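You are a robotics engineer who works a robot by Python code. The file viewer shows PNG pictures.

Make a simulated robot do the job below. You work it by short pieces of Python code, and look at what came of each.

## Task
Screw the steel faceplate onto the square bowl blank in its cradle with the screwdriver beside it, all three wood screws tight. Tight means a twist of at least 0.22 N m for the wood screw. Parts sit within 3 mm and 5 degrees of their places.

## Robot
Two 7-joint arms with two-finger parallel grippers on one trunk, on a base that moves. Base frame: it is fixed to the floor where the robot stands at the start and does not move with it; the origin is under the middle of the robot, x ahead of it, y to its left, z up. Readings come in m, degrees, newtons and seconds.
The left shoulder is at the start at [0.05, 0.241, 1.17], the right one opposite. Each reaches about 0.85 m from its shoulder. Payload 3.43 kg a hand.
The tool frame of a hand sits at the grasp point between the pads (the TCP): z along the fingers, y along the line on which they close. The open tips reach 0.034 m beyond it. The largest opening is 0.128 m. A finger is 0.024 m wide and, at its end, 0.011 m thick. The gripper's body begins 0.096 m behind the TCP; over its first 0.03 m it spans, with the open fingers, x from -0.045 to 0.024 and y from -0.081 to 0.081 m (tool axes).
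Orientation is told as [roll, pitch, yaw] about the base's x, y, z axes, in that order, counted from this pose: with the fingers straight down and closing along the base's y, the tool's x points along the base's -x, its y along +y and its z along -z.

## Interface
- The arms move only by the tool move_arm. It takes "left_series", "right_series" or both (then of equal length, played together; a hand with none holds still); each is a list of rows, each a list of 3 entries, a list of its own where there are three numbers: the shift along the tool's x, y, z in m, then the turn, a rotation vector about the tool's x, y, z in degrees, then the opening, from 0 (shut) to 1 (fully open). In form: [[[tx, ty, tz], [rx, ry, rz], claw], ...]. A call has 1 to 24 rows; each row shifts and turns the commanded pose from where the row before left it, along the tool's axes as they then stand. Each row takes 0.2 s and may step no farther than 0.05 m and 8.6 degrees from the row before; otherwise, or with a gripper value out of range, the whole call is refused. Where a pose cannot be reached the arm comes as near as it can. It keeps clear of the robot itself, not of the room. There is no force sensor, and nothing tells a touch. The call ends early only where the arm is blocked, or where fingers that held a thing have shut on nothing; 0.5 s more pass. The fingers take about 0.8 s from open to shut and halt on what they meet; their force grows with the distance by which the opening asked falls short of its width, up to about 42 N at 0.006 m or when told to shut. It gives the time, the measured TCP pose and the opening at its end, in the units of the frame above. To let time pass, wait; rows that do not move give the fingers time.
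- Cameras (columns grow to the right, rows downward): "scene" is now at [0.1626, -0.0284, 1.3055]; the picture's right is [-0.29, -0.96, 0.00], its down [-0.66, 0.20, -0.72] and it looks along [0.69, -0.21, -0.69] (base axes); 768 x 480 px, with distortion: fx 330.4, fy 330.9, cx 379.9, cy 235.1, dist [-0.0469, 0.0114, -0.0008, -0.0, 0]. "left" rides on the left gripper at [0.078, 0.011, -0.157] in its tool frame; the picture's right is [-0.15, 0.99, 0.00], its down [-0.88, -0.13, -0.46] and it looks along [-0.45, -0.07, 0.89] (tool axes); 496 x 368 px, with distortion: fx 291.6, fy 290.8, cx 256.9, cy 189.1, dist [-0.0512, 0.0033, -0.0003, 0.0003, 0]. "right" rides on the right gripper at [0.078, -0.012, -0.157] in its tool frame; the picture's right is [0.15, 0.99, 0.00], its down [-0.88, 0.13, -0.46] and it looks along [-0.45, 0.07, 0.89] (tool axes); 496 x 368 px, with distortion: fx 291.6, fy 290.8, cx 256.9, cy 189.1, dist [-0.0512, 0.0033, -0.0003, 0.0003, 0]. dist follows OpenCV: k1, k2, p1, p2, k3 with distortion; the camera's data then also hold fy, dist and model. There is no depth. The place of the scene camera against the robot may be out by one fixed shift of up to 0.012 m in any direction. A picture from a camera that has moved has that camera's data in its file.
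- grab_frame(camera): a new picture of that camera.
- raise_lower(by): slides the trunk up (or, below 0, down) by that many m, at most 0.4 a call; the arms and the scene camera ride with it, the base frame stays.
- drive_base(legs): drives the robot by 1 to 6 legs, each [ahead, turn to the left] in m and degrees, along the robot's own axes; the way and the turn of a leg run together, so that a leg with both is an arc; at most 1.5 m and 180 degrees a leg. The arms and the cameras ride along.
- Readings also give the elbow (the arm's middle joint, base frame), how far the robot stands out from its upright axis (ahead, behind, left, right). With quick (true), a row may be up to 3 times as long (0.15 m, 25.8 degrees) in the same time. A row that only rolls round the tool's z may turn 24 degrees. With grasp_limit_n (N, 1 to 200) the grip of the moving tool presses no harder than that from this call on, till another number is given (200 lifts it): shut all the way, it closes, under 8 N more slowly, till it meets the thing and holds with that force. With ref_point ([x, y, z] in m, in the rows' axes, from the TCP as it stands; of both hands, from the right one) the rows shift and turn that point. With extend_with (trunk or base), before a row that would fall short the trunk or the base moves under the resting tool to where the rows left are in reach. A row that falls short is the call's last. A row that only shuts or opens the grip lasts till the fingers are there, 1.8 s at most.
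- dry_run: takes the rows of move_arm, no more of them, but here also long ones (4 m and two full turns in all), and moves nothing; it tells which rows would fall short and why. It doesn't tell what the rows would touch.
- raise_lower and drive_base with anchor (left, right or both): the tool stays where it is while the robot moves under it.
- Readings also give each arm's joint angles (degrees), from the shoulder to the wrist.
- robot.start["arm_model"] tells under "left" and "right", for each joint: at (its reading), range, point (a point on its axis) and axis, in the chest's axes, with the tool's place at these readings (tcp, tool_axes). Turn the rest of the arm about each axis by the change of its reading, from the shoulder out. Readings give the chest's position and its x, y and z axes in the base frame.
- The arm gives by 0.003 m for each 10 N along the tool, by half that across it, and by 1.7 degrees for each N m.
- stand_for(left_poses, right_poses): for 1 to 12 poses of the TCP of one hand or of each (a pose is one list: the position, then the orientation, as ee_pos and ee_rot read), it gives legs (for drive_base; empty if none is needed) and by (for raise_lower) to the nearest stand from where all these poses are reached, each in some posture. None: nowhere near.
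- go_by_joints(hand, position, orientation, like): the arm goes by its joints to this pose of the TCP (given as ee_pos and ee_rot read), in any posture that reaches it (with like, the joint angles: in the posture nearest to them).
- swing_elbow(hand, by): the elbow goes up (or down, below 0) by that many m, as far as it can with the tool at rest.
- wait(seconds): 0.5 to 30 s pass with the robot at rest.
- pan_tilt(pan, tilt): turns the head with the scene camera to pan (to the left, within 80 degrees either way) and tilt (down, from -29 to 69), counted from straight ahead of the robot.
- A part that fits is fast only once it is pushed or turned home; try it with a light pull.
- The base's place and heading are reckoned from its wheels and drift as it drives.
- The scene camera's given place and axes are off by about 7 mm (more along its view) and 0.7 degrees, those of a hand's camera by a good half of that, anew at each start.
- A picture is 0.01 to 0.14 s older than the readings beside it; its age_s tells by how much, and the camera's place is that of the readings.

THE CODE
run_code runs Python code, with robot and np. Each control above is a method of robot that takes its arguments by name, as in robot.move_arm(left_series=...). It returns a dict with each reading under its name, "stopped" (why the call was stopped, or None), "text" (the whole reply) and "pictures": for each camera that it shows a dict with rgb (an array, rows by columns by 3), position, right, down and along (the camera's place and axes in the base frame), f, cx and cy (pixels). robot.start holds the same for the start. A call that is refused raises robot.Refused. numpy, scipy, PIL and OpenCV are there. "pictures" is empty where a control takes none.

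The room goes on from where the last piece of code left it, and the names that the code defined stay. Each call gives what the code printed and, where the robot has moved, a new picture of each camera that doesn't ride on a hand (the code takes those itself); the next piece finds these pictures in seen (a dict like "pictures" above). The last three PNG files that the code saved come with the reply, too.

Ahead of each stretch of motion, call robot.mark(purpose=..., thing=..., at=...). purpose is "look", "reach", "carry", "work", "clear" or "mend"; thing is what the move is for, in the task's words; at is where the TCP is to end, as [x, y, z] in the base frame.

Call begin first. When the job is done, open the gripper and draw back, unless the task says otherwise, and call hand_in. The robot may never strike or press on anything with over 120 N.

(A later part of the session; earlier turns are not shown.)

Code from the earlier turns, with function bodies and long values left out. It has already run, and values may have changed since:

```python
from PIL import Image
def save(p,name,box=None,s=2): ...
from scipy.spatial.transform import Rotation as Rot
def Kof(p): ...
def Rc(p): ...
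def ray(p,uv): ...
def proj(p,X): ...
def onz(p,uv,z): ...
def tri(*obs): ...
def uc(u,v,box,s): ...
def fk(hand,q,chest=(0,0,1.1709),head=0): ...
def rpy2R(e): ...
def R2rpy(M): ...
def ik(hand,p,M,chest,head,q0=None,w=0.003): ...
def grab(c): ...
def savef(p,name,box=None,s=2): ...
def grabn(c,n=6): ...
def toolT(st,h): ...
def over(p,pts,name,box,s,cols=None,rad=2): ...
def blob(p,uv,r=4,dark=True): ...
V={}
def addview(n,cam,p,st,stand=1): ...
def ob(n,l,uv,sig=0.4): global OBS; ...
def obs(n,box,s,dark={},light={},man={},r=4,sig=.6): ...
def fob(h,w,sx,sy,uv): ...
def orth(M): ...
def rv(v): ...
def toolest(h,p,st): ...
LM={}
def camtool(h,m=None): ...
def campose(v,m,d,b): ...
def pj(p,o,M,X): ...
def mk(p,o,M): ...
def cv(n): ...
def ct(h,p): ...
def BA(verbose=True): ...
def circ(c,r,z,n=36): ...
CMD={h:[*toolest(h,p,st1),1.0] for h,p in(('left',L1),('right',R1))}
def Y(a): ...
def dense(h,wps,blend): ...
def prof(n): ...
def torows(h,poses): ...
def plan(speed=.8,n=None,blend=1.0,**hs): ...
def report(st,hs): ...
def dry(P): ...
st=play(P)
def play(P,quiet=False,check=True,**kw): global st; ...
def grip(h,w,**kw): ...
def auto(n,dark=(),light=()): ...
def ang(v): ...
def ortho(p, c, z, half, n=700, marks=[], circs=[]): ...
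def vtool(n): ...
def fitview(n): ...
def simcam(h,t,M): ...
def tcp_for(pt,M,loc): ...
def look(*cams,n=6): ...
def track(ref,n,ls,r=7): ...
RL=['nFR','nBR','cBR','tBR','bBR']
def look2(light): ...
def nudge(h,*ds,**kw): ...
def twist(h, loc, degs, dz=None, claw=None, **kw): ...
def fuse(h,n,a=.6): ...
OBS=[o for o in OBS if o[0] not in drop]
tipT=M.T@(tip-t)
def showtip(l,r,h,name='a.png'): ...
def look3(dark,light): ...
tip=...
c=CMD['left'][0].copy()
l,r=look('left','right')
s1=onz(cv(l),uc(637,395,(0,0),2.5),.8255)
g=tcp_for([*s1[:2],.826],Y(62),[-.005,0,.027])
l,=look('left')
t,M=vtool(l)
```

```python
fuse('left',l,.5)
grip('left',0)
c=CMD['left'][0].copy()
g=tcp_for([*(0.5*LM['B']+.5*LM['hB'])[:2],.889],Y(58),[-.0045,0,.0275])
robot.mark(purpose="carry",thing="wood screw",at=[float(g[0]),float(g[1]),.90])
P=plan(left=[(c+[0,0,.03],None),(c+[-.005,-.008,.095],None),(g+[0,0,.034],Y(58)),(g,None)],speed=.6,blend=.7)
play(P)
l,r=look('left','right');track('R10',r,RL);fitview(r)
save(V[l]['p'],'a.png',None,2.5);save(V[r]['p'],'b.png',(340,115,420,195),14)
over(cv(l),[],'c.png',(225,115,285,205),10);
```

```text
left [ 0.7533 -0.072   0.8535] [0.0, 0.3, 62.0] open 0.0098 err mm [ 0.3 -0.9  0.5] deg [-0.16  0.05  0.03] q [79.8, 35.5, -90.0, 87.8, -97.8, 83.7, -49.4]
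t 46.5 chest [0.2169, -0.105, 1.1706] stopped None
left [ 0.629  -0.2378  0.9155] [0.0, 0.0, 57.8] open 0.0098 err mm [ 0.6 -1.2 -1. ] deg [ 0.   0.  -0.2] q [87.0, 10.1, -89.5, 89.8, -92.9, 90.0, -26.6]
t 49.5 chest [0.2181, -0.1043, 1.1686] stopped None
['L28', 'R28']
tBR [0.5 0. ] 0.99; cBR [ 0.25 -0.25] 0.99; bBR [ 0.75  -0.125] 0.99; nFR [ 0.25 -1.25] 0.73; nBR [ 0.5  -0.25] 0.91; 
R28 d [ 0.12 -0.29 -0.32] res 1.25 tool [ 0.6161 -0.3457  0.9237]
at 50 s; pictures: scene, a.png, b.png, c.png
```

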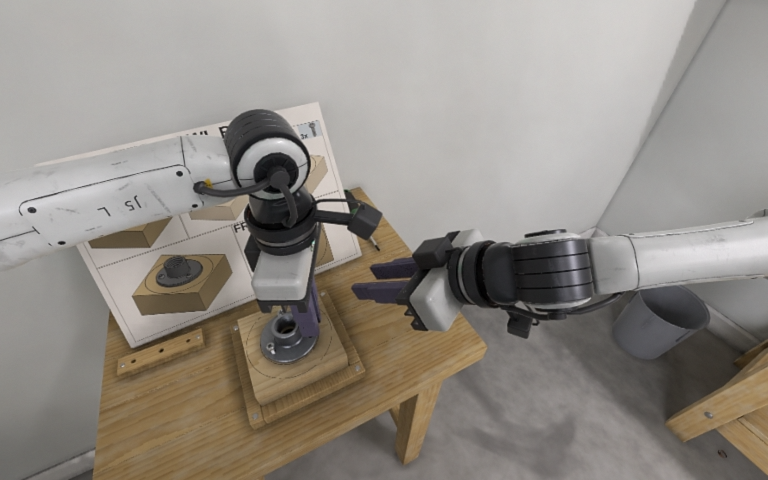

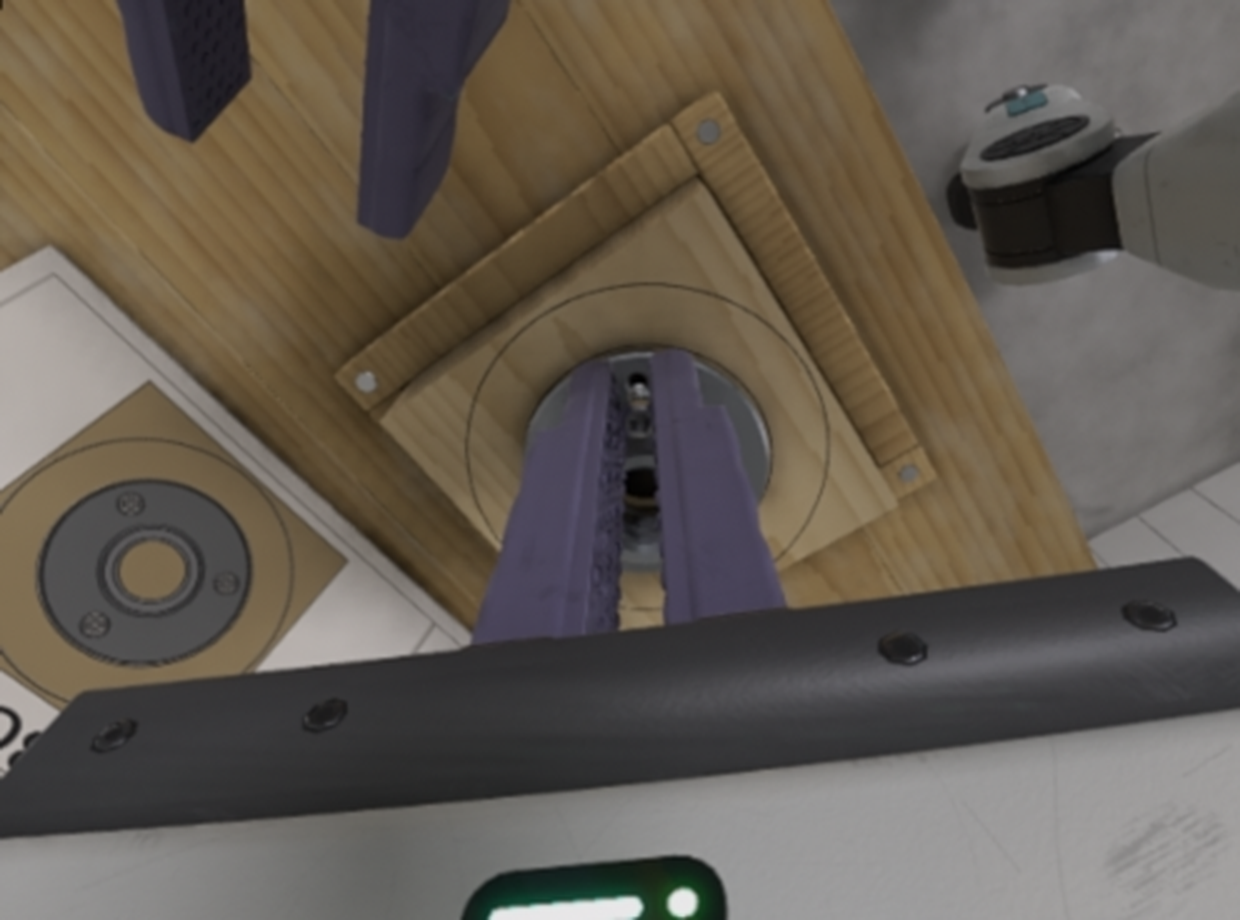

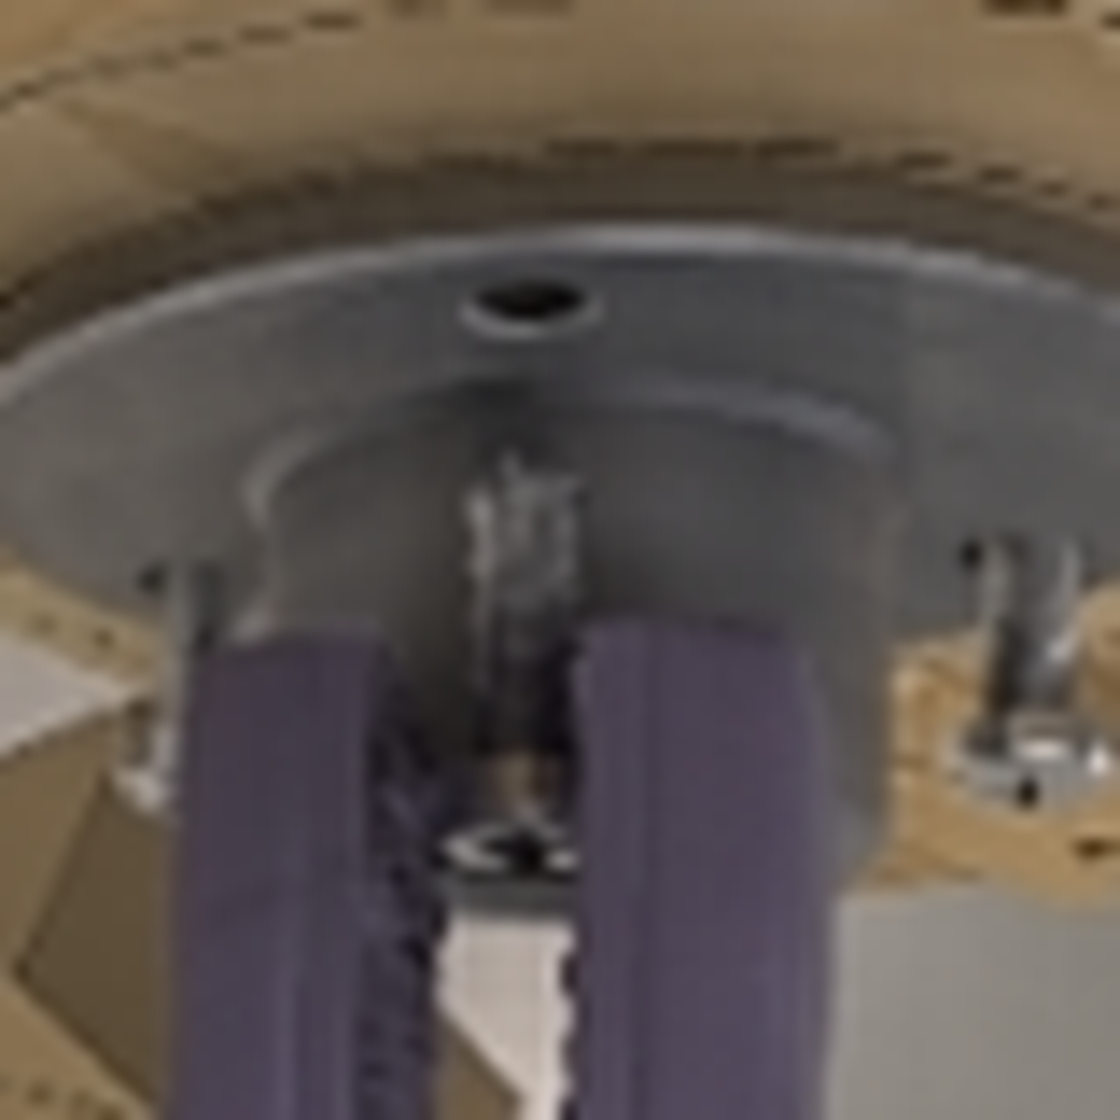

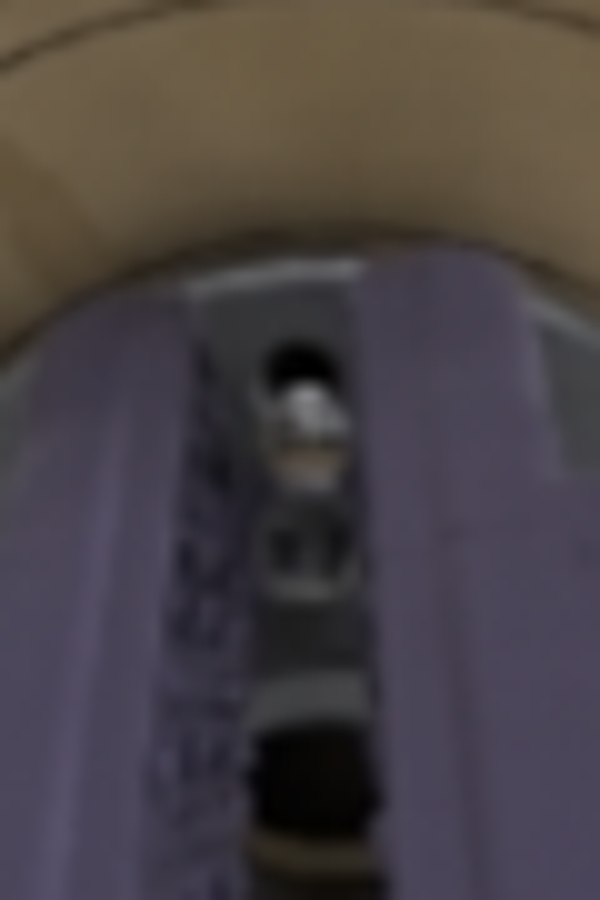

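```python
auto(l,[],['nFL','nFR','nBR']);obs(l,(0,0),2.5,man=dict(cBR=(50,246)));ob(l,'hB',uc(299,381,(225,115),10),.5);fitview(l)
t,M=vtool(l);print('tool',t,R2rpy(M),CMD['left'][0])
tip,e=tri((cv(l),uc(302,418,(225,115),10)),(cv(r),uc(524,468,(340,115),14)));tipT=M.T@(tip-t);print(tip,e,tipT)
d=((0.6*LM['hB']+.4*LM['B'])-tip)*1e3;print(d)
if np.abs(d[:2]).max()<2.5:
    dz=(.8578-tip[2])*1e3
    nudge('left',[d[0]*.5,d[1]*.5,dz*.3],[d[0]*.8,d[1]*.8,dz*.72],[d[0]*.8,d[1]*.8,dz])
    l,r=look3([],['nFL','nFR','nBR']);tip=showtip(l,r,'hB')
```

```text
L28 nFL [-1.   0.7]; L28 nFR [-0.9  1.4]; L28 nBR [-0.4  0.7]; 
L28 d [-0.95 -0.27  0.05] res 0.62 tool [ 0.6279 -0.2371  0.9154]
tool [ 0.6279 -0.2371  0.9154] [ 0.0288  0.0107 57.766 ] [ 0.6284 -0.2366  0.9165]
[ 0.6307 -0.2338  0.866 ] [0.0003, 0.0003] [-0.0043 -0.0007  0.0493]
[  0.0982   0.9496 -12.845 ]
left [ 0.6291 -0.2364  0.9094] [0.0, 0.0, 57.8] open 0.0097 err mm [ 0.7 -0.5  1.1] deg [ 0.   0.  -0.2] q [86.3, 10.3, -90.0, 89.9, -93.6, 89.3, -26.7]
t 50.6 chest [0.2181, -0.1044, 1.1686] stopped None
['L29', 'R29']
L29 nFL [-0.9  0.6]; L29 nFR [-0.9  0.7]; L29 nBR [-1.   0.7]; 
L29 d [-0.74  0.1  -0.17] res 0.6 tool [ 0.628  -0.2362  0.9087]
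tBR [0.625 0.   ] 0.99; cBR [ 0.125 -0.25 ] 0.99; bBR [0.875 0.   ] 0.99; nFR [ 0.375 -1.125] 0.88; nBR [ 0.625 -0.125] 0.92; 
R29 d [ 0.12 -0.14 -0.17] res 1.61 tool [ 0.6162 -0.3457  0.9238]
tip [ 0.6308 -0.233   0.8594] minus hole [-0.4  0.1  4.5] minus pilot [ 0.6 -0.4  8.8]
at 51 s; pictures: scene, a.png
```

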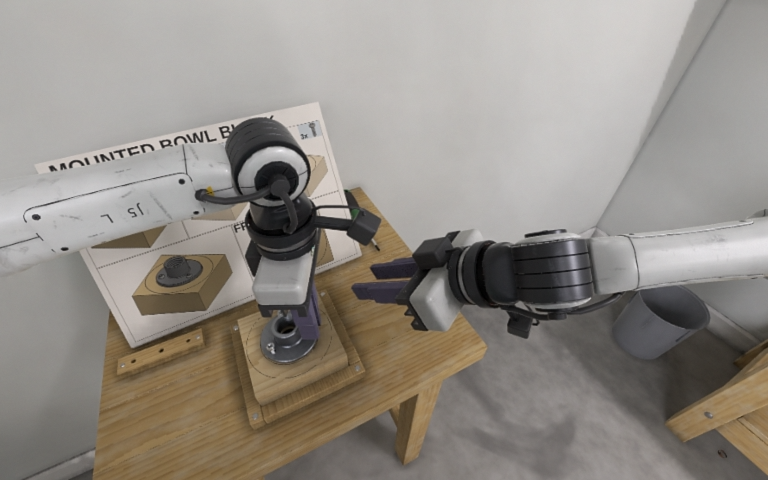

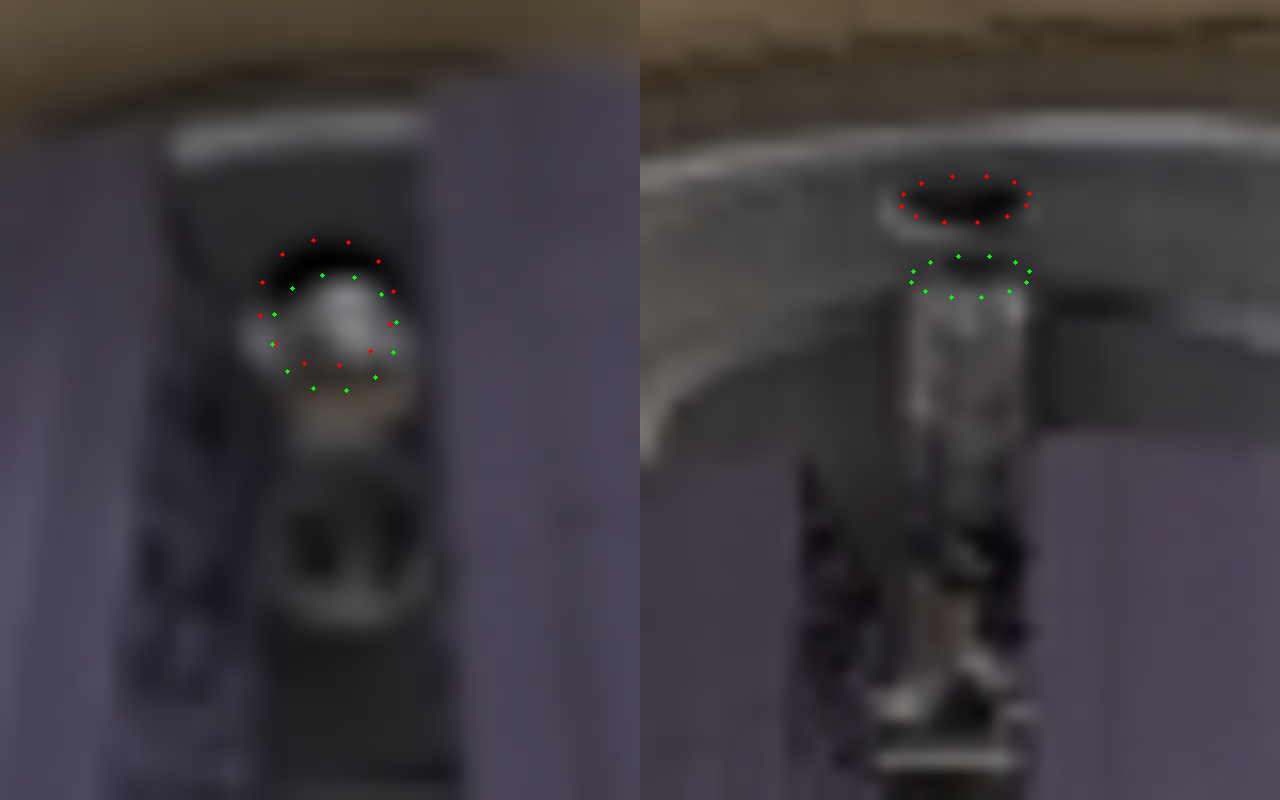

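```python
nudge('left',[.1,0,-2.5],[.1,0,-5.5],[-.1,0,-8.5],[-.3,.2,-11.3])
l,r=look3([],['nFL','nFR','nBR']);tip=showtip(l,r,'hB')
if tip[2]<.8515:
    robot.mark(purpose="work",thing="wood screw",at=[float(x) for x in CMD['left'][0]])
    twist('left',tipT,[6,12,18],[0,-.3,-.6])
    l,r=look3([],['nFL','nFR','nBR']);tip=showtip(l,r,'hB','b.png')
```

```text
left [ 0.63   -0.2365  0.8982] [0.0, 0.0, 57.8] open 0.0098 err mm [ 1.9 -0.8  1.2] deg [ 0.   0.  -0.2] q [85.4, 10.2, -90.8, 89.6, -94.5, 88.4, -26.8]
t 51.6 chest [0.2181, -0.1042, 1.1686] stopped None
['L30', 'R30']
L30 nFL [-1.  1.]; L30 nFR [-0.9  2.3]; L30 nBR [-0.3  1.7]; 
L30 d [-1.11 -0.58 -0.01] res 1.13 tool [ 0.6284 -0.2359  0.8978]
tBR [0.5 0. ] 0.99; cBR [ 0.25 -0.25] 0.99; bBR [0.875 0.   ] 0.99; nFR [ 0.25 -1.5 ] 0.89; nBR [ 0.5  -0.25] 0.91; 
R30 d [ 0.16 -0.2  -0.16] res 1.84 tool [ 0.6162 -0.3455  0.9239]
tip [ 0.6312 -0.2327  0.8485] minus hole [-0.   0.4 -6.4] minus pilot [ 0.9 -0.1 -2.1]
left [ 0.627  -0.2359  0.8973] [0.1, 0.1, 40.0] open 0.01 err mm [-0.3 -1.2  0.9] deg [ 0.01  0.14 -0.  ] q [85.7, 10.3, -91.1, 89.9, -94.1, 88.1, -44.4]
t 52.6 chest [0.2179, -0.1043, 1.1686] stopped None
['L31', 'R31']
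L31 nFL [-0.7  0.2]; L31 nFR [0.  1.3]; L31 nBR [0.2 0.7]; 
L31 d [-0.56 -0.25  0.25] res 0.86 tool [ 0.6267 -0.2357  0.8971]
tBR [0.625 0.   ] 0.99; cBR [ 0.25 -0.25] 0.99; bBR [ 0.625 -0.125] 0.99; nFR [ 0. -1.] 0.96; nBR [ 0.25 -0.25] 0.92; 
R31 d [ 0.22 -0.27 -0.18] res 1.5 tool [ 0.6159 -0.3456  0.9239]
tip [ 0.6303 -0.2334  0.8478] minus hole [-1.  -0.3 -7.1] minus pilot [-0.  -0.8 -2.8]
at 53 s; pictures: scene, a.png, b.png
```

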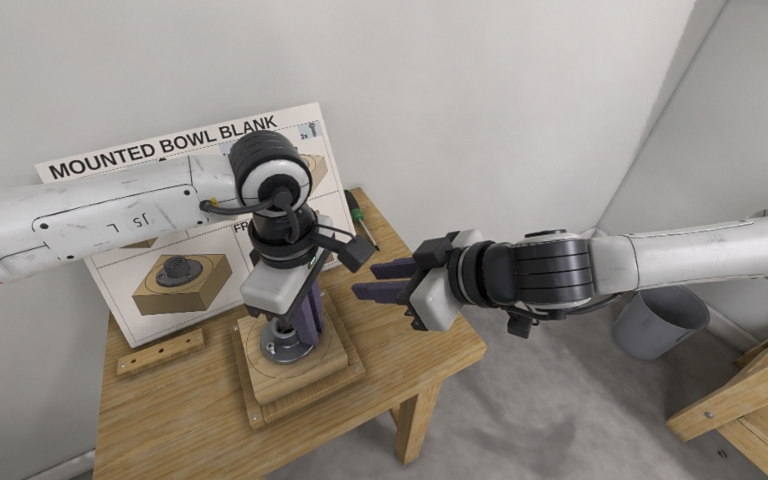

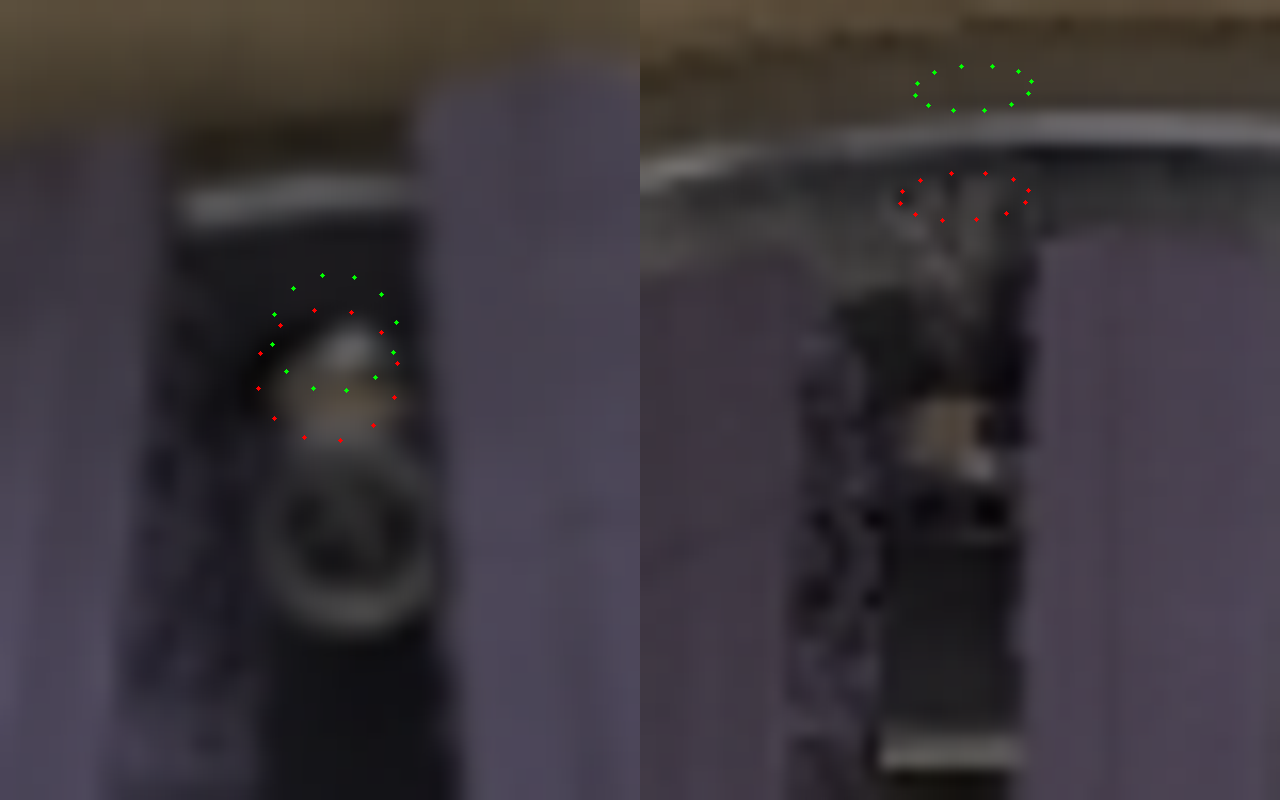

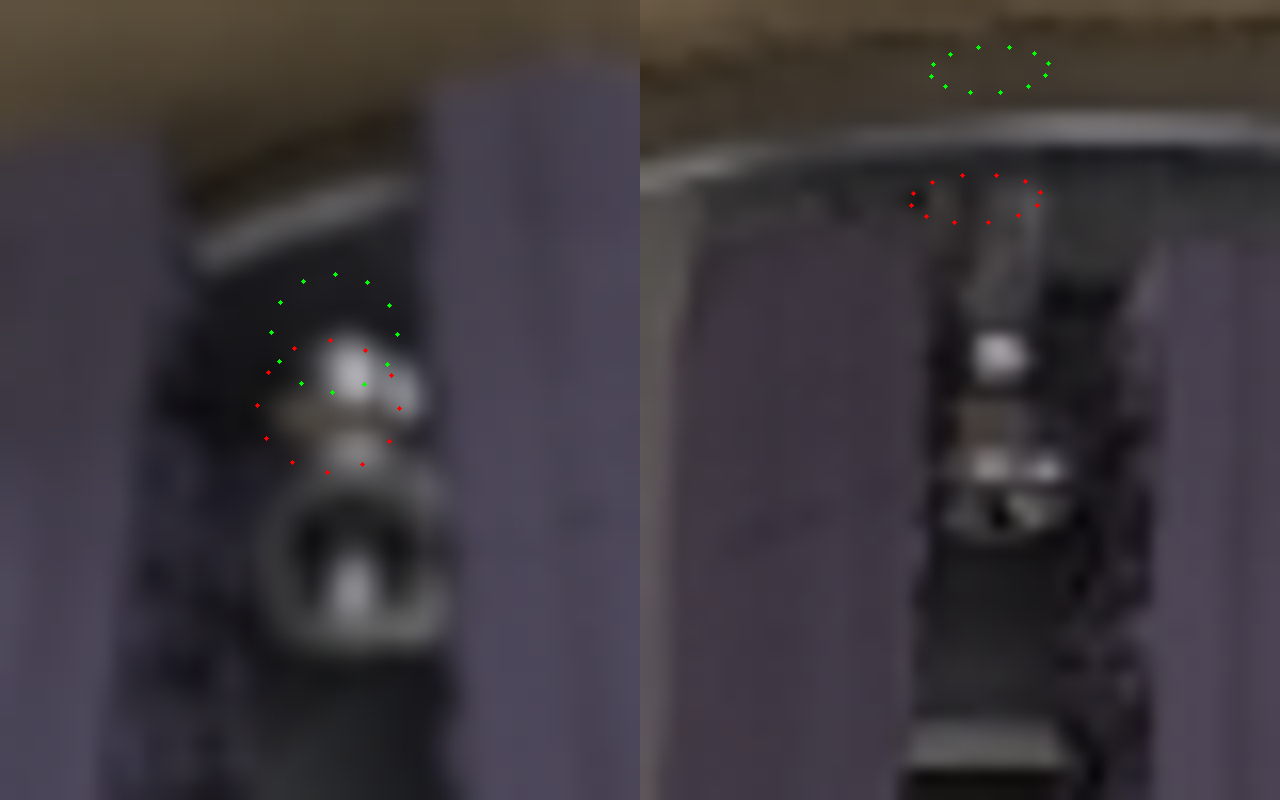

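```python
OBS=[o for o in OBS if o[0] not in ['L23','L24','L25','R23','R24','R25','L27','L29','L30','L31','R29','R30','R31']]
s,=look('scene');auto(s,[],['nFL','nFR','nBL','n1']);fitview(s)
a=over(cv(r),[],None,(80,62,140,152),12);b=over(cv('S10'),[],None,(330,175,390,265),12)
Image.fromarray(np.hstack([a,b])).save('a.png')
a=over(cv('R1'),[],None,(245,215,285,275),16);b=over(cv('L22'),[],None,(50,213,90,273),16)
Image.fromarray(np.hstack([a,b])).save('b.png')
```

```text
['S32']
S32 nFL [-0.5  0.5]; S32 nFR [-0.2 -0. ]; S32 nBL [-0.   0.3]; S32 n1 [-0.1 -0.4]; 
S32 d [ 0.04 -0.14 -0.03] res 0.93 tool
at 53 s; pictures: a.png, b.png
```

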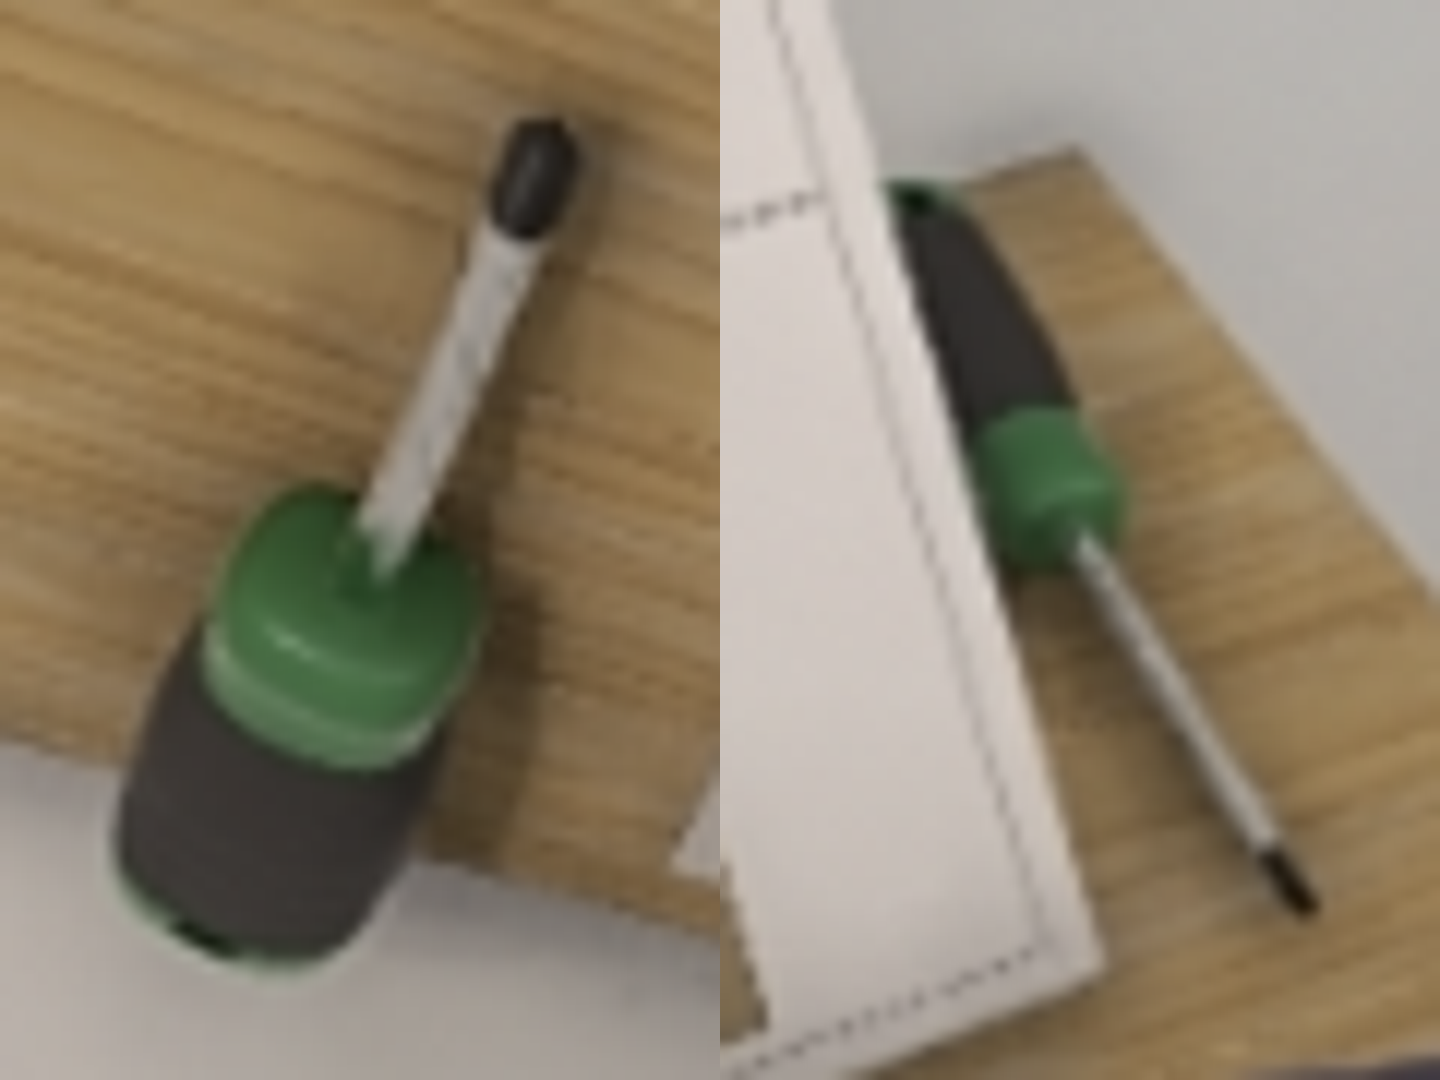

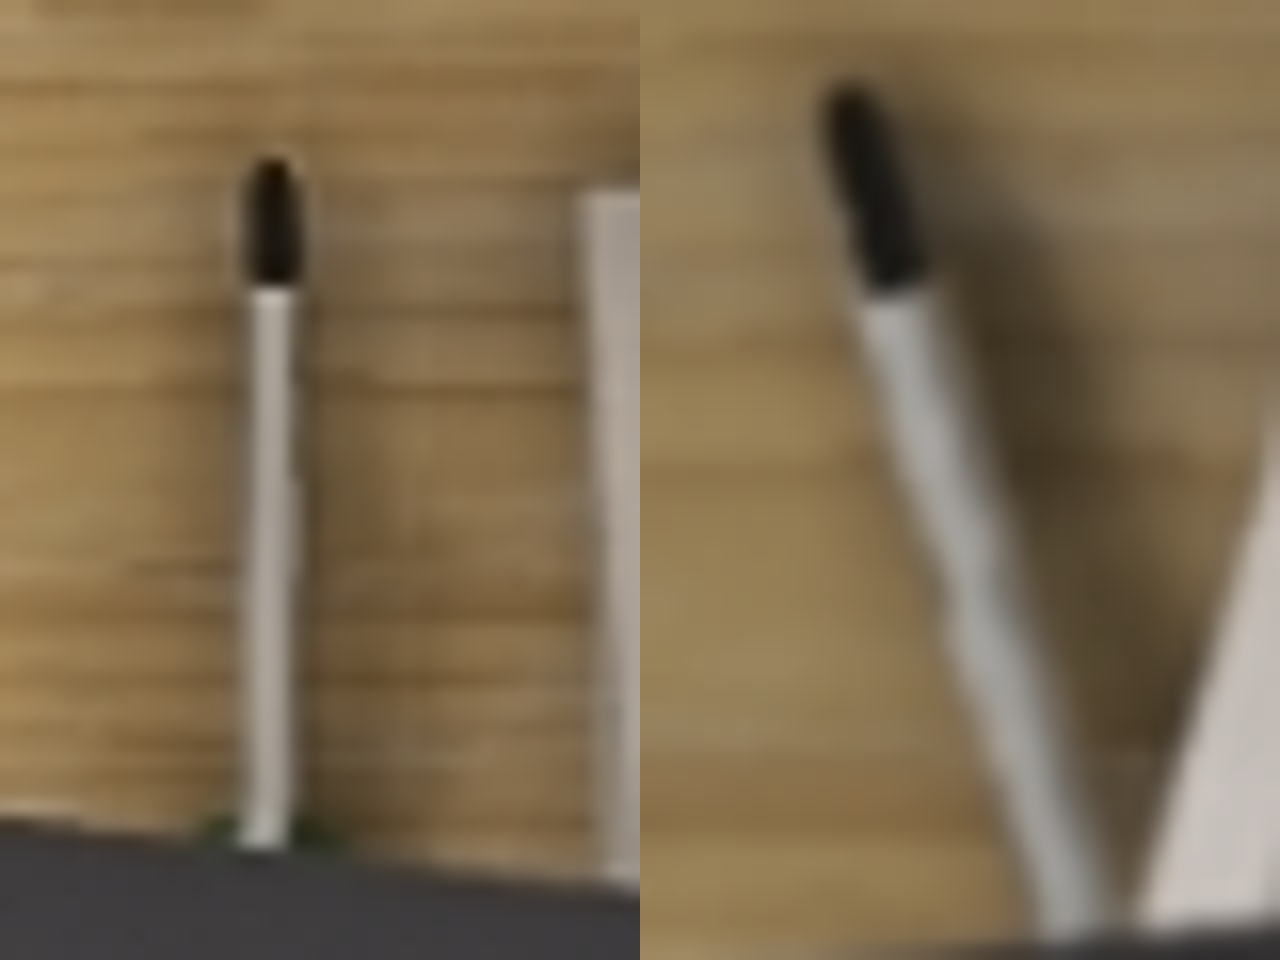

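```python
rr=cv(r);ss=cv('S10')
def two(a,b): return tri((rr,uc(*a,(80,62),12)),(ss,uc(b[0]-720,b[1],(330,175),12)))
print('hang hole',two((203,940),(910,198)))
print('green/black top',two((300,757),(1022,409)))
print('neck',two((383,548),(1074,535)))
print('black end',two((520,208),(1272,856)))
print('tip',tri((rr,uc(548,130,(80,62),12)),(ss,uc(1312-720,912,(330,175),12)),(cv('R1'),uc(273,160,(245,215),16)),(cv('L22'),uc(842-640,85,(50,213),16))))
# shaft line from planes
def plane(p,a,b):
    o,d1=ray(p,a);_,d2=ray(p,b);n=np.cross(d1,d2);n/=np.linalg.norm(n);return n,n@o
pl=[plane(rr,uc(520,215,(80,62),12),uc(390,530,(80,62),12)),plane(ss,uc(1272-720,856,(330,175),12),uc(1078-720,542,(330,175),12)),plane(cv('R1'),uc(274,290,(245,215),16),uc(265,830,(245,215),16)),plane(cv('L22'),uc(898-640,295,(50,213),16),uc(1080-640,930,(50,213),16))]
for x in(.762,.81,.86):
    A=np.array([n[1:] for n,d in pl]);b=np.array([d-n[0]*x for n,d in pl]);yz=np.linalg.lstsq(A,b,rcond=None)[0];print(x,yz,A@yz-b)
pl=[plane(rr,uc(401,222,(0,0),2.5),uc(294,620,(0,0),2.5)),plane(cv('S1'),uc(491,62,(220,90),5),uc(709,826,(220,90),5))]
for z in(.805,.9,1.0,1.06):
    A=np.array([n[:2] for n,d in pl]);b=np.array([d-n[2]*z for n,d in pl]);print('card edge',z,np.linalg.solve(A,b))
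print('stand corner',onz(rr,uc(338,335,(0,0),2.5),.8))
```

```text
hang hole (array([ 0.9528, -0.468 ,  0.8295]), [0.0002, 0.0002])
green/black top (array([ 0.8896, -0.4569,  0.8229]), [0.0001, 0.0001])
neck (array([ 0.8687, -0.4537,  0.8055]), [0.002, 0.002])
black end (array([ 0.7778, -0.4412,  0.8052]), [0.0001, 0.0001])
tip (array([ 0.7624, -0.4395,  0.8054]), [0.0002, 0.0002, 0.0003, 0.0001])
0.762 [-0.4389  0.806 ] [-0.0002  0.0004  0.0001 -0.0003]
0.81 [-0.4454  0.8092] [-0.0001  0.0005 -0.0001 -0.0003]
0.86 [-0.4521  0.8126] [-0.      0.0006 -0.0002 -0.0004]
card edge 0.805 [ 0.7723 -0.4033]
card edge 0.9 [ 0.8275 -0.4069]
card edge 1.0 [ 0.8857 -0.4107]
card edge 1.06 [ 0.9205 -0.413 ]
stand corner [ 0.9685 -0.4162  0.8   ]
at 53 s; pictures: none, as the robot has not moved
```

```python
D_tip=np.array([.7624,-.4393,.8052]);D_a=np.array([.862,-.4526,.810])-D_tip;D_a/=np.linalg.norm(D_a)
Mg=rpy2R([0,-40,ang(D_a)])
low=D_tip+.078*D_a;low[2]=.8015
Tg=tcp_for(low,Mg,[.012,0,.034]);print('grasp',Tg,ang(D_a))
aR=Mg.T@D_a;tipR=Mg.T@(D_tip-Tg);print(aR,tipR)
def leftfor(Th,Mh,s,aR=aR,tipR=tipR):
    a=Mh@aR;tip=np.array(Th)+Mh@tipR;z=-a;x=-Mh[:,1];x=x-z*(x@z);x/=np.linalg.norm(x)
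    return tip+s*a,np.array([x,np.cross(z,x),z]).T
fuse('left',l,.5);fuse('right','R28',1)
chest=np.array(st['chest position'])
def trace(h,wps):
    q=st[h+'_joint angles'];P=plan(**{h:wps},speed=1)[h]
    for i,(p,M,c) in enumerate(P):
        q,e,m=ik(h,p,M,chest,-16,q,w=.001)
        if i%4==0 or i==len(P)-1 or e>.003:print('  ',i,p,q.round(0),round(e,3))
def dryw(h,wps):
    print(robot.dry_run(**{h+'_series':torows(h,[(np.array(w[0]),w[1],.3) for w in wps])})['text'])
Th=np.array([.56,-.25,1.0]);Mh=rpy2R([0,-68,68])
wr=[(Tg+[-.015,0,.03],Mg),(Tg,Mg),(Tg+[-.02,0,.05],Mg),([.62,-.41,.97],rpy2R([0,-42,5])),(Th,Mh),([.585,-.295,.915],rpy2R([0,-55,50]))]
dryw('right',wr);trace('right',wr)
Tl,Ml=leftfor(Th,Mh,.16);Tw,_=leftfor(Th,Mh,.275);print(Tl,Tw,R2rpy(Ml))
wl=[(CMD['left'][0]+[0,0,.04],CMD['left'][1]),(Tw,Ml),(Tl,Ml),([.636,-.177,1.06],Y(220))]
dryw('left',wl);trace('left',wl)
```

```text
grasp [ 0.8271 -0.4479  0.8353] -7.605947283908351
[-0.7958 -0.      0.6055] [ 0.0693  0.     -0.0189]
right hand would fall short: row 5, 6 (row 5: joint 3, 7 at its end (1 is at the shoulder); short by 0.054 m and 22.0 degrees; another posture of the arm reaches the last pose; with extend_with the robot looks for a place from which the rows are in reach)
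   0 [ 0.6329 -0.3545  0.9187] [  64.   62.  -84.  131. -147.   46. -129.] 0.0
   4 [ 0.7923 -0.4376  0.8712] [  83.   37. -102.   90. -133.   47. -119.] 0.0
   8 [ 0.7307 -0.4325  0.9198] [  86.   48.  -98.  108. -131.   56. -119.] 0.0
   12 [ 0.609  -0.3807  0.9755] [  82.   69.  -89.  137. -127.   51. -132.] 0.0
   16 [ 0.5791 -0.3011  0.9904] [ 127.   60. -147.  134.  -98.    1. -172.] 0.006
   20 [ 0.5736 -0.2745  0.9537] [ 117.   55. -144.  128. -143.   -7. -138.] 0.0
   22 [ 0.585 -0.295  0.915] [ 103.   59. -132.  128. -131.    8. -151.] 0.0
[ 0.5952 -0.1628  1.0246] [ 0.6323 -0.0712  1.0834] [ 59.2651   0.     158.    ]
every row is in reach
   0 [ 0.627  -0.2352  0.9162] [  98.   10. -102.   91.  -83.   79.  -44.] 0.0
   4 [ 0.6281 -0.1987  0.9694] [ 101.   20. -100.   90.  -64.   80.  -34.] 0.0
   8 [ 0.6295 -0.1555  1.008 ] [ 98.  36. -95.  93. -52.  80. -17.] 0.0
   12 [ 0.6309 -0.1123  1.0466] [ 91.  53. -85. 101. -44.  75.   5.] 0.0
   16 [ 0.6265 -0.087   1.0727] [ 76.  68. -69. 113. -43.  64.  30.] 0.0
   20 [ 0.6026 -0.1654  1.031 ] [ 76.  55. -70. 121. -70.  57.  67.] 0.0
   24 [ 0.6189 -0.1711  1.0452] [104.  41. -88. 116. -76.  69. 108.] 0.0
   28 [ 0.6344 -0.1764  1.0586] [ 121.   21. -105.   98.  -62.   81.  126.] 0.0
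   29 [ 0.636 -0.177  1.06 ] [ 122.   19. -106.   96.  -60.   83.  127.] 0.0
at 53 s; pictures: scene
```

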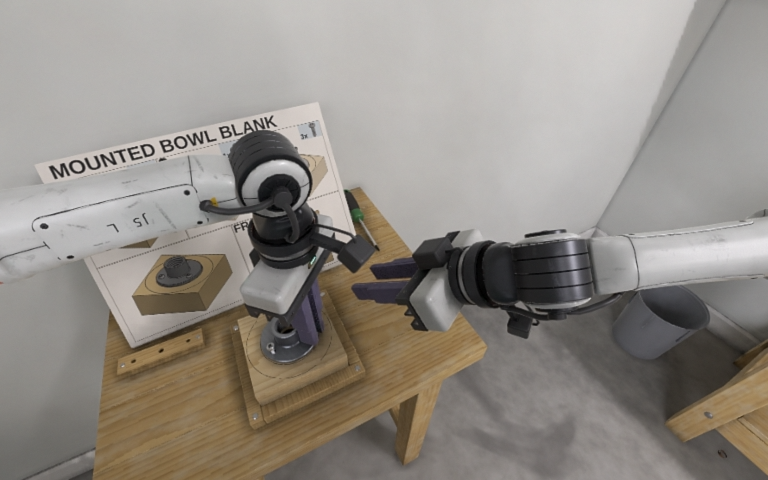

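```python
def handM(az,el,phi):
    a=np.array([np.cos(np.radians(el))*np.cos(np.radians(az)),np.cos(np.radians(el))*np.sin(np.radians(az)),np.sin(np.radians(el))])
    k=np.cross(D_a,a);k=k/np.linalg.norm(k)*np.arccos(D_a@a)
    return rv(a*np.radians(phi))@rv(k)@Mg
for Th in([.56,-.23,1.03],):
  for az,el in((50,20),(65,30),(80,30),(60,50),(80,50),(60,70)):
    for phi in(-30,0,30,60):
        Mh=handM(az,el,phi)
        q,e,m=ik('right',np.array(Th),Mh,chest,-16,[82,69,-89,137,-127,51,-132],w=.002)
        Tl,Ml=leftfor(Th,Mh,.16);ql,el_,ml=ik('left',Tl,Ml,chest,-16,[90,45,-80,110,-60,70,60+phi],w=.002)
        tx=robot.dry_run(right_series=torows('right',[(Tg,Mg,.2),(np.array([.64,-.42,.96]),Mg,.2),(np.array(Th),Mh,.2)]))['text']
        print(az,el,phi,R2rpy(Mh).round(0),'rot',round(np.degrees(Rot.from_matrix(Mh@Mg.T).magnitude())),q.round(0),round(e,3),round(m),'|',ql.round(0),round(el_,3),round(ml),'|',tx[:14] if 'every' in tx else tx[29:70])
```

```text
50 20 -30 [-62. -44.  85.] rot 65 [ 147.  -23. -142.  144. -164.   74.  -47.] 0.174 0 | [ 77.  45. -79.  90. -31.  72. -34.] 0.0 43 | row 3 (row 3: joint 4 at its end (1 is at
50 20 0 [-21. -56.  64.] rot 59 [  84.   56.  -87.  144. -133.   45. -145.] 0.062 0 | [ 75.  47. -78.  92. -31.  72.  -4.] 0.0 43 | row 3 (row 3: joint 4 at its end (1 is at
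50 20 30 [ 29. -55.  32.] rot 65 [  56.   55.  -55.  134.  -90.   49. -172.] 0.043 0 | [ 74.  50. -78.  96. -32.  71.  26.] 0.0 44 | row 3 (row 3: joint 7 at its end (1 is at
50 20 60 [ 67. -41.  14.] rot 82 [  26.    2.   -1.  115.  -90.  111. -172.] 0.075 0 | [ 74.  52. -77.  99. -32.  70.  58.] 0.0 45 | row 3 (row 3: joint 7 at its end (1 is at
65 30 -30 [-82. -45. 109.] rot 79 [  40.   56.  -57.  144. -164.   38. -172.] 0.24 0 | [ 75.  55. -69. 110. -49.  60. -18.] 0.0 34 | row 3 (row 3: joint 4 at its end (1 is at
65 30 0 [-47. -61.  96.] rot 74 [  63.   64.  -78.  144. -145.   26. -162.] 0.031 0 | [ 73.  57. -68. 113. -50.  59.  11.] 0.0 31 | row 3 (row 3: joint 4 at its end (1 is at
65 30 30 [ 13. -67.  56.] rot 79 [ 127.   49. -144.  128. -149.  -20. -120.] 0.0 3 | [ 72.  59. -68. 116. -50.  59.  42.] 0.0 28 | row 3 (row 3: joint 7 at its end (1 is at
65 30 60 [ 63. -55.  26.] rot 92 [  31.   -0.   -0.  119.  -84.  115. -172.] 0.265 0 | [ 73.  61. -68. 119. -50.  57.  73.] 0.0 25 | row 3 (row 3: joint 7 at its end (1 is at
80 30 -30 [-88. -41. 124.] rot 91 [  48.   65.  -65.  144. -164.   22. -172.] 0.203 0 | [ 71.  65. -66. 127. -64.  46.  -4.] 0.0 17 | row 3 (row 3: joint 4, 5 at its end (1 is
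80 30 0 [-57. -58. 116.] rot 87 [  93.   66. -111.  140. -150.    6. -160.] 0.0 4 | [ 70.  67. -66. 129. -64.  45.  25.] 0.0 15 | every row is i
80 30 30 [ -2. -67.  82.] rot 91 [ 127.   44. -145.  121. -155.  -32. -122.] 0.0 2 | [ 69.  69. -66. 132. -64.  44.  56.] 0.0 12 | row 3 (row 3: joint 7 at its end (1 is at
80 30 60 [ 54. -59.  45.] rot 102 [  36.    2.   -5.  117.  -77.  115. -172.] 0.368 0 | [ 71.  70. -68. 135. -65.  42.  88.] 0.0 9 | row 3 (row 3: joint 7 at its end (1 is at
60 50 -30 [-114.  -50.  120.] rot 79 [  11.   54.  -27.  144. -164.   25. -172.] 0.51 0 | [ 91.  40. -71. 103. -60.  77. -15.] 0.0 38 | row 3 (row 3: joint 4, 5 at its end (1 is
60 50 0 [-98. -68. 129.] rot 74 [   4.   51.  -35.  144. -164.   18. -172.] 0.117 0 | [ 90.  43. -71. 106. -60.  77.  15.] 0.0 38 | row 3 (row 3: joint 4 at its end (1 is at
60 50 30 [-56. -85. 111.] rot 79 [  53.   67.  -81.  135. -146.   -5. -155.] 0.0 9 | [ 91.  45. -73. 109. -59.  75.  45.] 0.0 35 | every row is i
60 50 60 [ 89. -75. -10.] rot 92 [  99.   53. -129.  115. -151.  -43. -123.] 0.0 13 | [ 93.  47. -74. 112. -57.  73.  76.] 0.0 32 | every row is i
80 50 -30 [-121.  -43.  134.] rot 90 [   9.   60.  -25.  144. -164.   12. -172.] 0.502 0 | [ 97.  49. -76. 120. -68.  65.  -1.] 0.0 24 | row 3 (row 3: joint 4, 5 at its end (1 is
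80 50 0 [-105.  -59.  145.] rot 86 [  15.   59.  -44.  138. -164.    2. -172.] 0.113 0 | [ 96.  51. -76. 122. -69.  64.  28.] 0.0 22 | row 3 (row 3: joint 4, 5 at its end (1 is
80 50 30 [-85. -77. 150.] rot 90 [  79.   65. -107.  128. -150.  -21. -156.] 0.0 14 | [ 95.  53. -75. 125. -69.  64.  59.] 0.0 19 | every row is i
80 50 60 [ 71. -83.  17.] rot 102 [ 104.   46. -133.  108. -154.  -53. -126.] 0.0 10 | [ 96.  54. -75. 128. -69.  63.  91.] 0.0 16 | row 3 (row 3: joint 7 at its end (1 is at
60 70 -30 [-147.  -51.  133.] rot 84 [ -19.   41.   -2.  144. -164.    5. -172.] 0.753 0 | [116.  26. -91.  97. -55.  80. -23.] 0.0 35 | row 3 (row 3: joint 3, 4, 5 at its end (1
60 70 0 [-146.  -61.  160.] rot 80 [ -11.   42.  -21.  138. -164.   -2. -172.] 0.368 0 | [115.  28. -90.  99. -56.  81.   7.] 0.0 34 | row 3 (row 3: joint 4, 5 at its end (1 is
60 70 30 [-159.  -70. -160.] rot 84 [  -0.   46.  -41.  131. -161.  -14. -172.] 0.0 0 | [116.  31. -91. 102. -56.  80.  37.] 0.0 35 | row 3 (row 3: joint 4, 5 at its end (1 is
60 70 60 [ 170.  -72. -102.] rot 97 [  62.   58.  -99.  116. -146.  -43. -152.] 0.0 18 | [114.  32. -88. 105. -57.  81.  70.] 0.0 34 | every row is i
at 53 s; pictures: scene
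```

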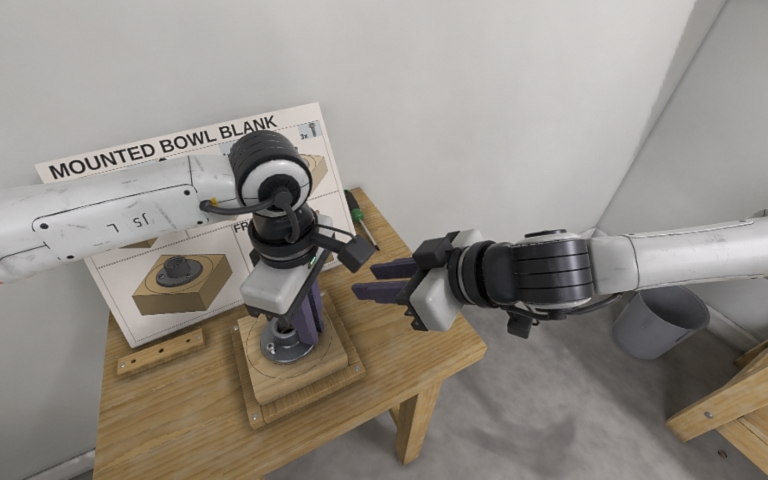

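```python
To,Mo=np.array([.615,-.325,.92]),rpy2R([0,-52,28])
for Th in([.62,-.23,1.0],[.65,-.24,1.02]):
  for az,el,phi in((65,50,35),(65,50,45),(70,55,45),(80,25,-5),(70,60,50)):
        Mh=handM(az,el,phi)
        q,e,m=ik('right',np.array(Th),Mh,chest,-16,[82,69,-89,137,-127,51,-132],w=.002)
        Tl,Ml=leftfor(Th,Mh,.16);Tw,_=leftfor(Th,Mh,.27);ql,el_,ml=ik('left',Tl,Ml,chest,-16,[90,45,-80,110,-60,70,60+phi],w=.002)
        tx=robot.dry_run(right_series=torows('right',[(Tg,Mg,.2),(np.array([.68,-.43,.94]),Mg,.2),(np.array(Th),Mh,.2),(np.array(Th)-.05*Mh[:,2],Mh,.2),(To,Mo,.2)]))['text']
        tl=robot.dry_run(left_series=torows('left',[(CMD['left'][0]+[0,0,.04],CMD['left'][1],.2),(Tw,Ml,.4),(Tl,Ml,.4),(np.array([.636,-.177,1.06]),Y(220),.2)]))['text']
        print(Th,az,el,phi,'z',Mh[:,2].round(2),'x',Mh[:,0].round(2),q.round(0),round(e,3),round(m),'|',ql.round(0),round(el_,3),round(ml),'|',tx[:14] if 'every' in tx else tx[29:80],tl[:14] if 'every' in tl else tl[29:80])
```

```text
[0.62, -0.23, 1.0] 65 50 35 z [ 0.47  0.88 -0.05] x [ 0.02 -0.06 -1.  ] [  78.   55. -107.  116. -144.  -22. -150.] 0.0 20 | [ 87.  46. -74. 102. -62.  74.  43.] 0.0 41 | every row is i every row is i
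[0.62, -0.23, 1.0] 65 50 45 z [ 0.35  0.94 -0.05] x [-0.08 -0.02 -1.  ] [  90.   50. -121.  109. -145.  -35. -139.] 0.0 19 | [ 88.  46. -75. 103. -62.  74.  53.] 0.0 41 | every row is i every row is i
[0.62, -0.23, 1.0] 70 55 45 z [0.36 0.93 0.04] x [ 0.03  0.03 -1.  ] [  82.   51. -115.  108. -145.  -37. -146.] 0.0 19 | [ 97.  46. -83. 106. -63.  71.  54.] 0.0 38 | every row is i every row is i
[0.62, -0.23, 1.0] 80 25 -5 z [ 0.55  0.75 -0.36] x [ 0.22 -0.55 -0.8 ] [  96.   54. -115.  127. -150.    5. -159.] 0.0 13 | [ 65.  64. -70. 115. -51.  43.   2.] 0.0 29 | every row is i every row is i
[0.62, -0.23, 1.0] 70 60 50 z [0.35 0.93 0.13] x [ 0.05  0.12 -0.99] [  77.   50. -111.  105. -145.  -42. -148.] 0.0 19 | [102.  42. -86. 105. -63.  73.  58.] 0.0 39 | every row is i every row is i
[0.65, -0.24, 1.02] 65 50 35 z [ 0.47  0.88 -0.05] x [ 0.02 -0.06 -1.  ] [  87.   52. -112.  111. -142.  -25. -146.] 0.0 22 | [ 95.  42. -81.  93. -56.  75.  37.] 0.0 40 | every row is i every row is i
[0.65, -0.24, 1.02] 65 50 45 z [ 0.35  0.94 -0.05] x [-0.08 -0.02 -1.  ] [  95.   47. -123.  104. -145.  -38. -134.] 0.0 19 | [ 95.  43. -81.  94. -56.  74.  48.] 0.0 41 | every row is i every row is i
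[0.65, -0.24, 1.02] 70 55 45 z [0.36 0.93 0.04] x [ 0.03  0.03 -1.  ] [  88.   48. -117.  103. -144.  -40. -141.] 0.0 20 | [ 96.  41. -79.  97. -62.  76.  51.] 0.0 39 | every row is i every row is i
[0.65, -0.24, 1.02] 80 25 -5 z [ 0.55  0.75 -0.36] x [ 0.22 -0.55 -0.8 ] [ 106.   50. -122.  122. -147.   -1. -155.] 0.0 17 | [ 66.  59. -66. 108. -53.  49.   5.] 0.0 36 | every row is i every row is i
[0.65, -0.24, 1.02] 70 60 50 z [0.35 0.93 0.13] x [ 0.05  0.12 -0.99] [  82.   47. -112.  100. -145.  -44. -142.] 0.0 19 | [106.  38. -89.  96. -59.  75.  53.] 0.0 40 | every row is i every row is i
at 53 s; pictures: scene
```

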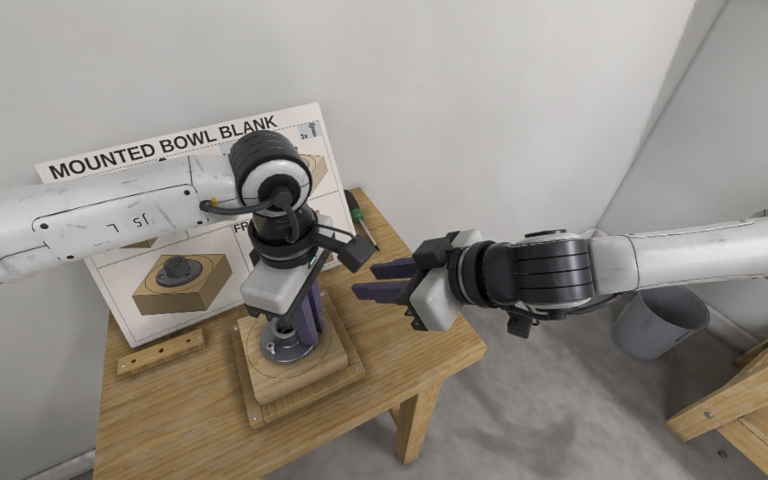

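```python
Th=np.array([.63,-.235,1.01]);Mh=handM(65,50,38)
Tw,Ml=leftfor(Th,Mh,.275);print(Tw,R2rpy(Ml))
robot.mark(purpose="clear",thing="wood screw",at=[float(x) for x in Tw])
grip('left',.024)
c=CMD['left'][0].copy()
robot.mark(purpose="reach",thing="screwdriver",at=[float(x) for x in Tg])
P=plan(left=[(c+[0,0,.04],None),(Tw,Ml,.055)],right=[([.74,-.436,.885],Mg,.022),(Tg+[-.013,.0017,.022],Mg,.022)],speed=.95,blend=.4)
print(len(P['left']),[p[0]-c for p in P['left'][:3]])
P['left']=[(c+[0,0,.012],CMD['left'][1],CMD['left'][2]),(c+[0,0,.028],CMD['left'][1],CMD['left'][2])]+P['left'][1:]
P['right']=plan(right=[([.74,-.436,.885],Mg,.022),(Tg+[-.013,.0017,.022],Mg,.022)],n=len(P['left']),blend=.7)['right']
play(P)
l,r,s=look('left','right','scene');save(V[l]['p'],'a.png',None,2.5);save(V[r]['p'],'b.png',None,2.5);save(V[s]['p'],'c.png',(230,280,350,400),8)
```

```text
[ 0.6958 -0.0952  1.1523] [ 39.9937   0.7754 154.0758]
left [ 0.6294 -0.2353  0.8974] [0.1, 0.1, 40.0] open 0.0238 err mm [ 2.4 -0.1  0.6] deg [-0.    0.08  0.01] q [85.6, 10.4, -91.2, 89.7, -94.2, 88.0, -44.6]
t 53.4 chest [0.2181, -0.1043, 1.1685] stopped None
17 [array([0.    , 0.    , 0.0189]), array([0.0017, 0.0034, 0.0451]), array([0.0064, 0.013 , 0.06  ])]
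left [ 0.6968 -0.0955  1.1496] [39.7, 0.9, 154.1] open 0.0541 err mm [ 1.  -0.3 -2.7] deg [ 0.21 -0.24  0.03] q [96.6, 47.9, -69.6, 89.0, -53.6, 90.3, 40.1]
right [ 0.813  -0.4454  0.858 ] [-0.2, -40.2, -7.4] open 0.0225 err mm [-1.1  0.8  0.7] deg [-0.18 -0.18  0.08] q [77.3, 33.7, -94.7, 81.8, -132.8, 50.0, -123.0]
t 57.6 chest [0.2181, -0.1044, 1.169] stopped None
['L33', 'R33', 'S33']
at 58 s; pictures: scene, a.png, b.png, c.png
```

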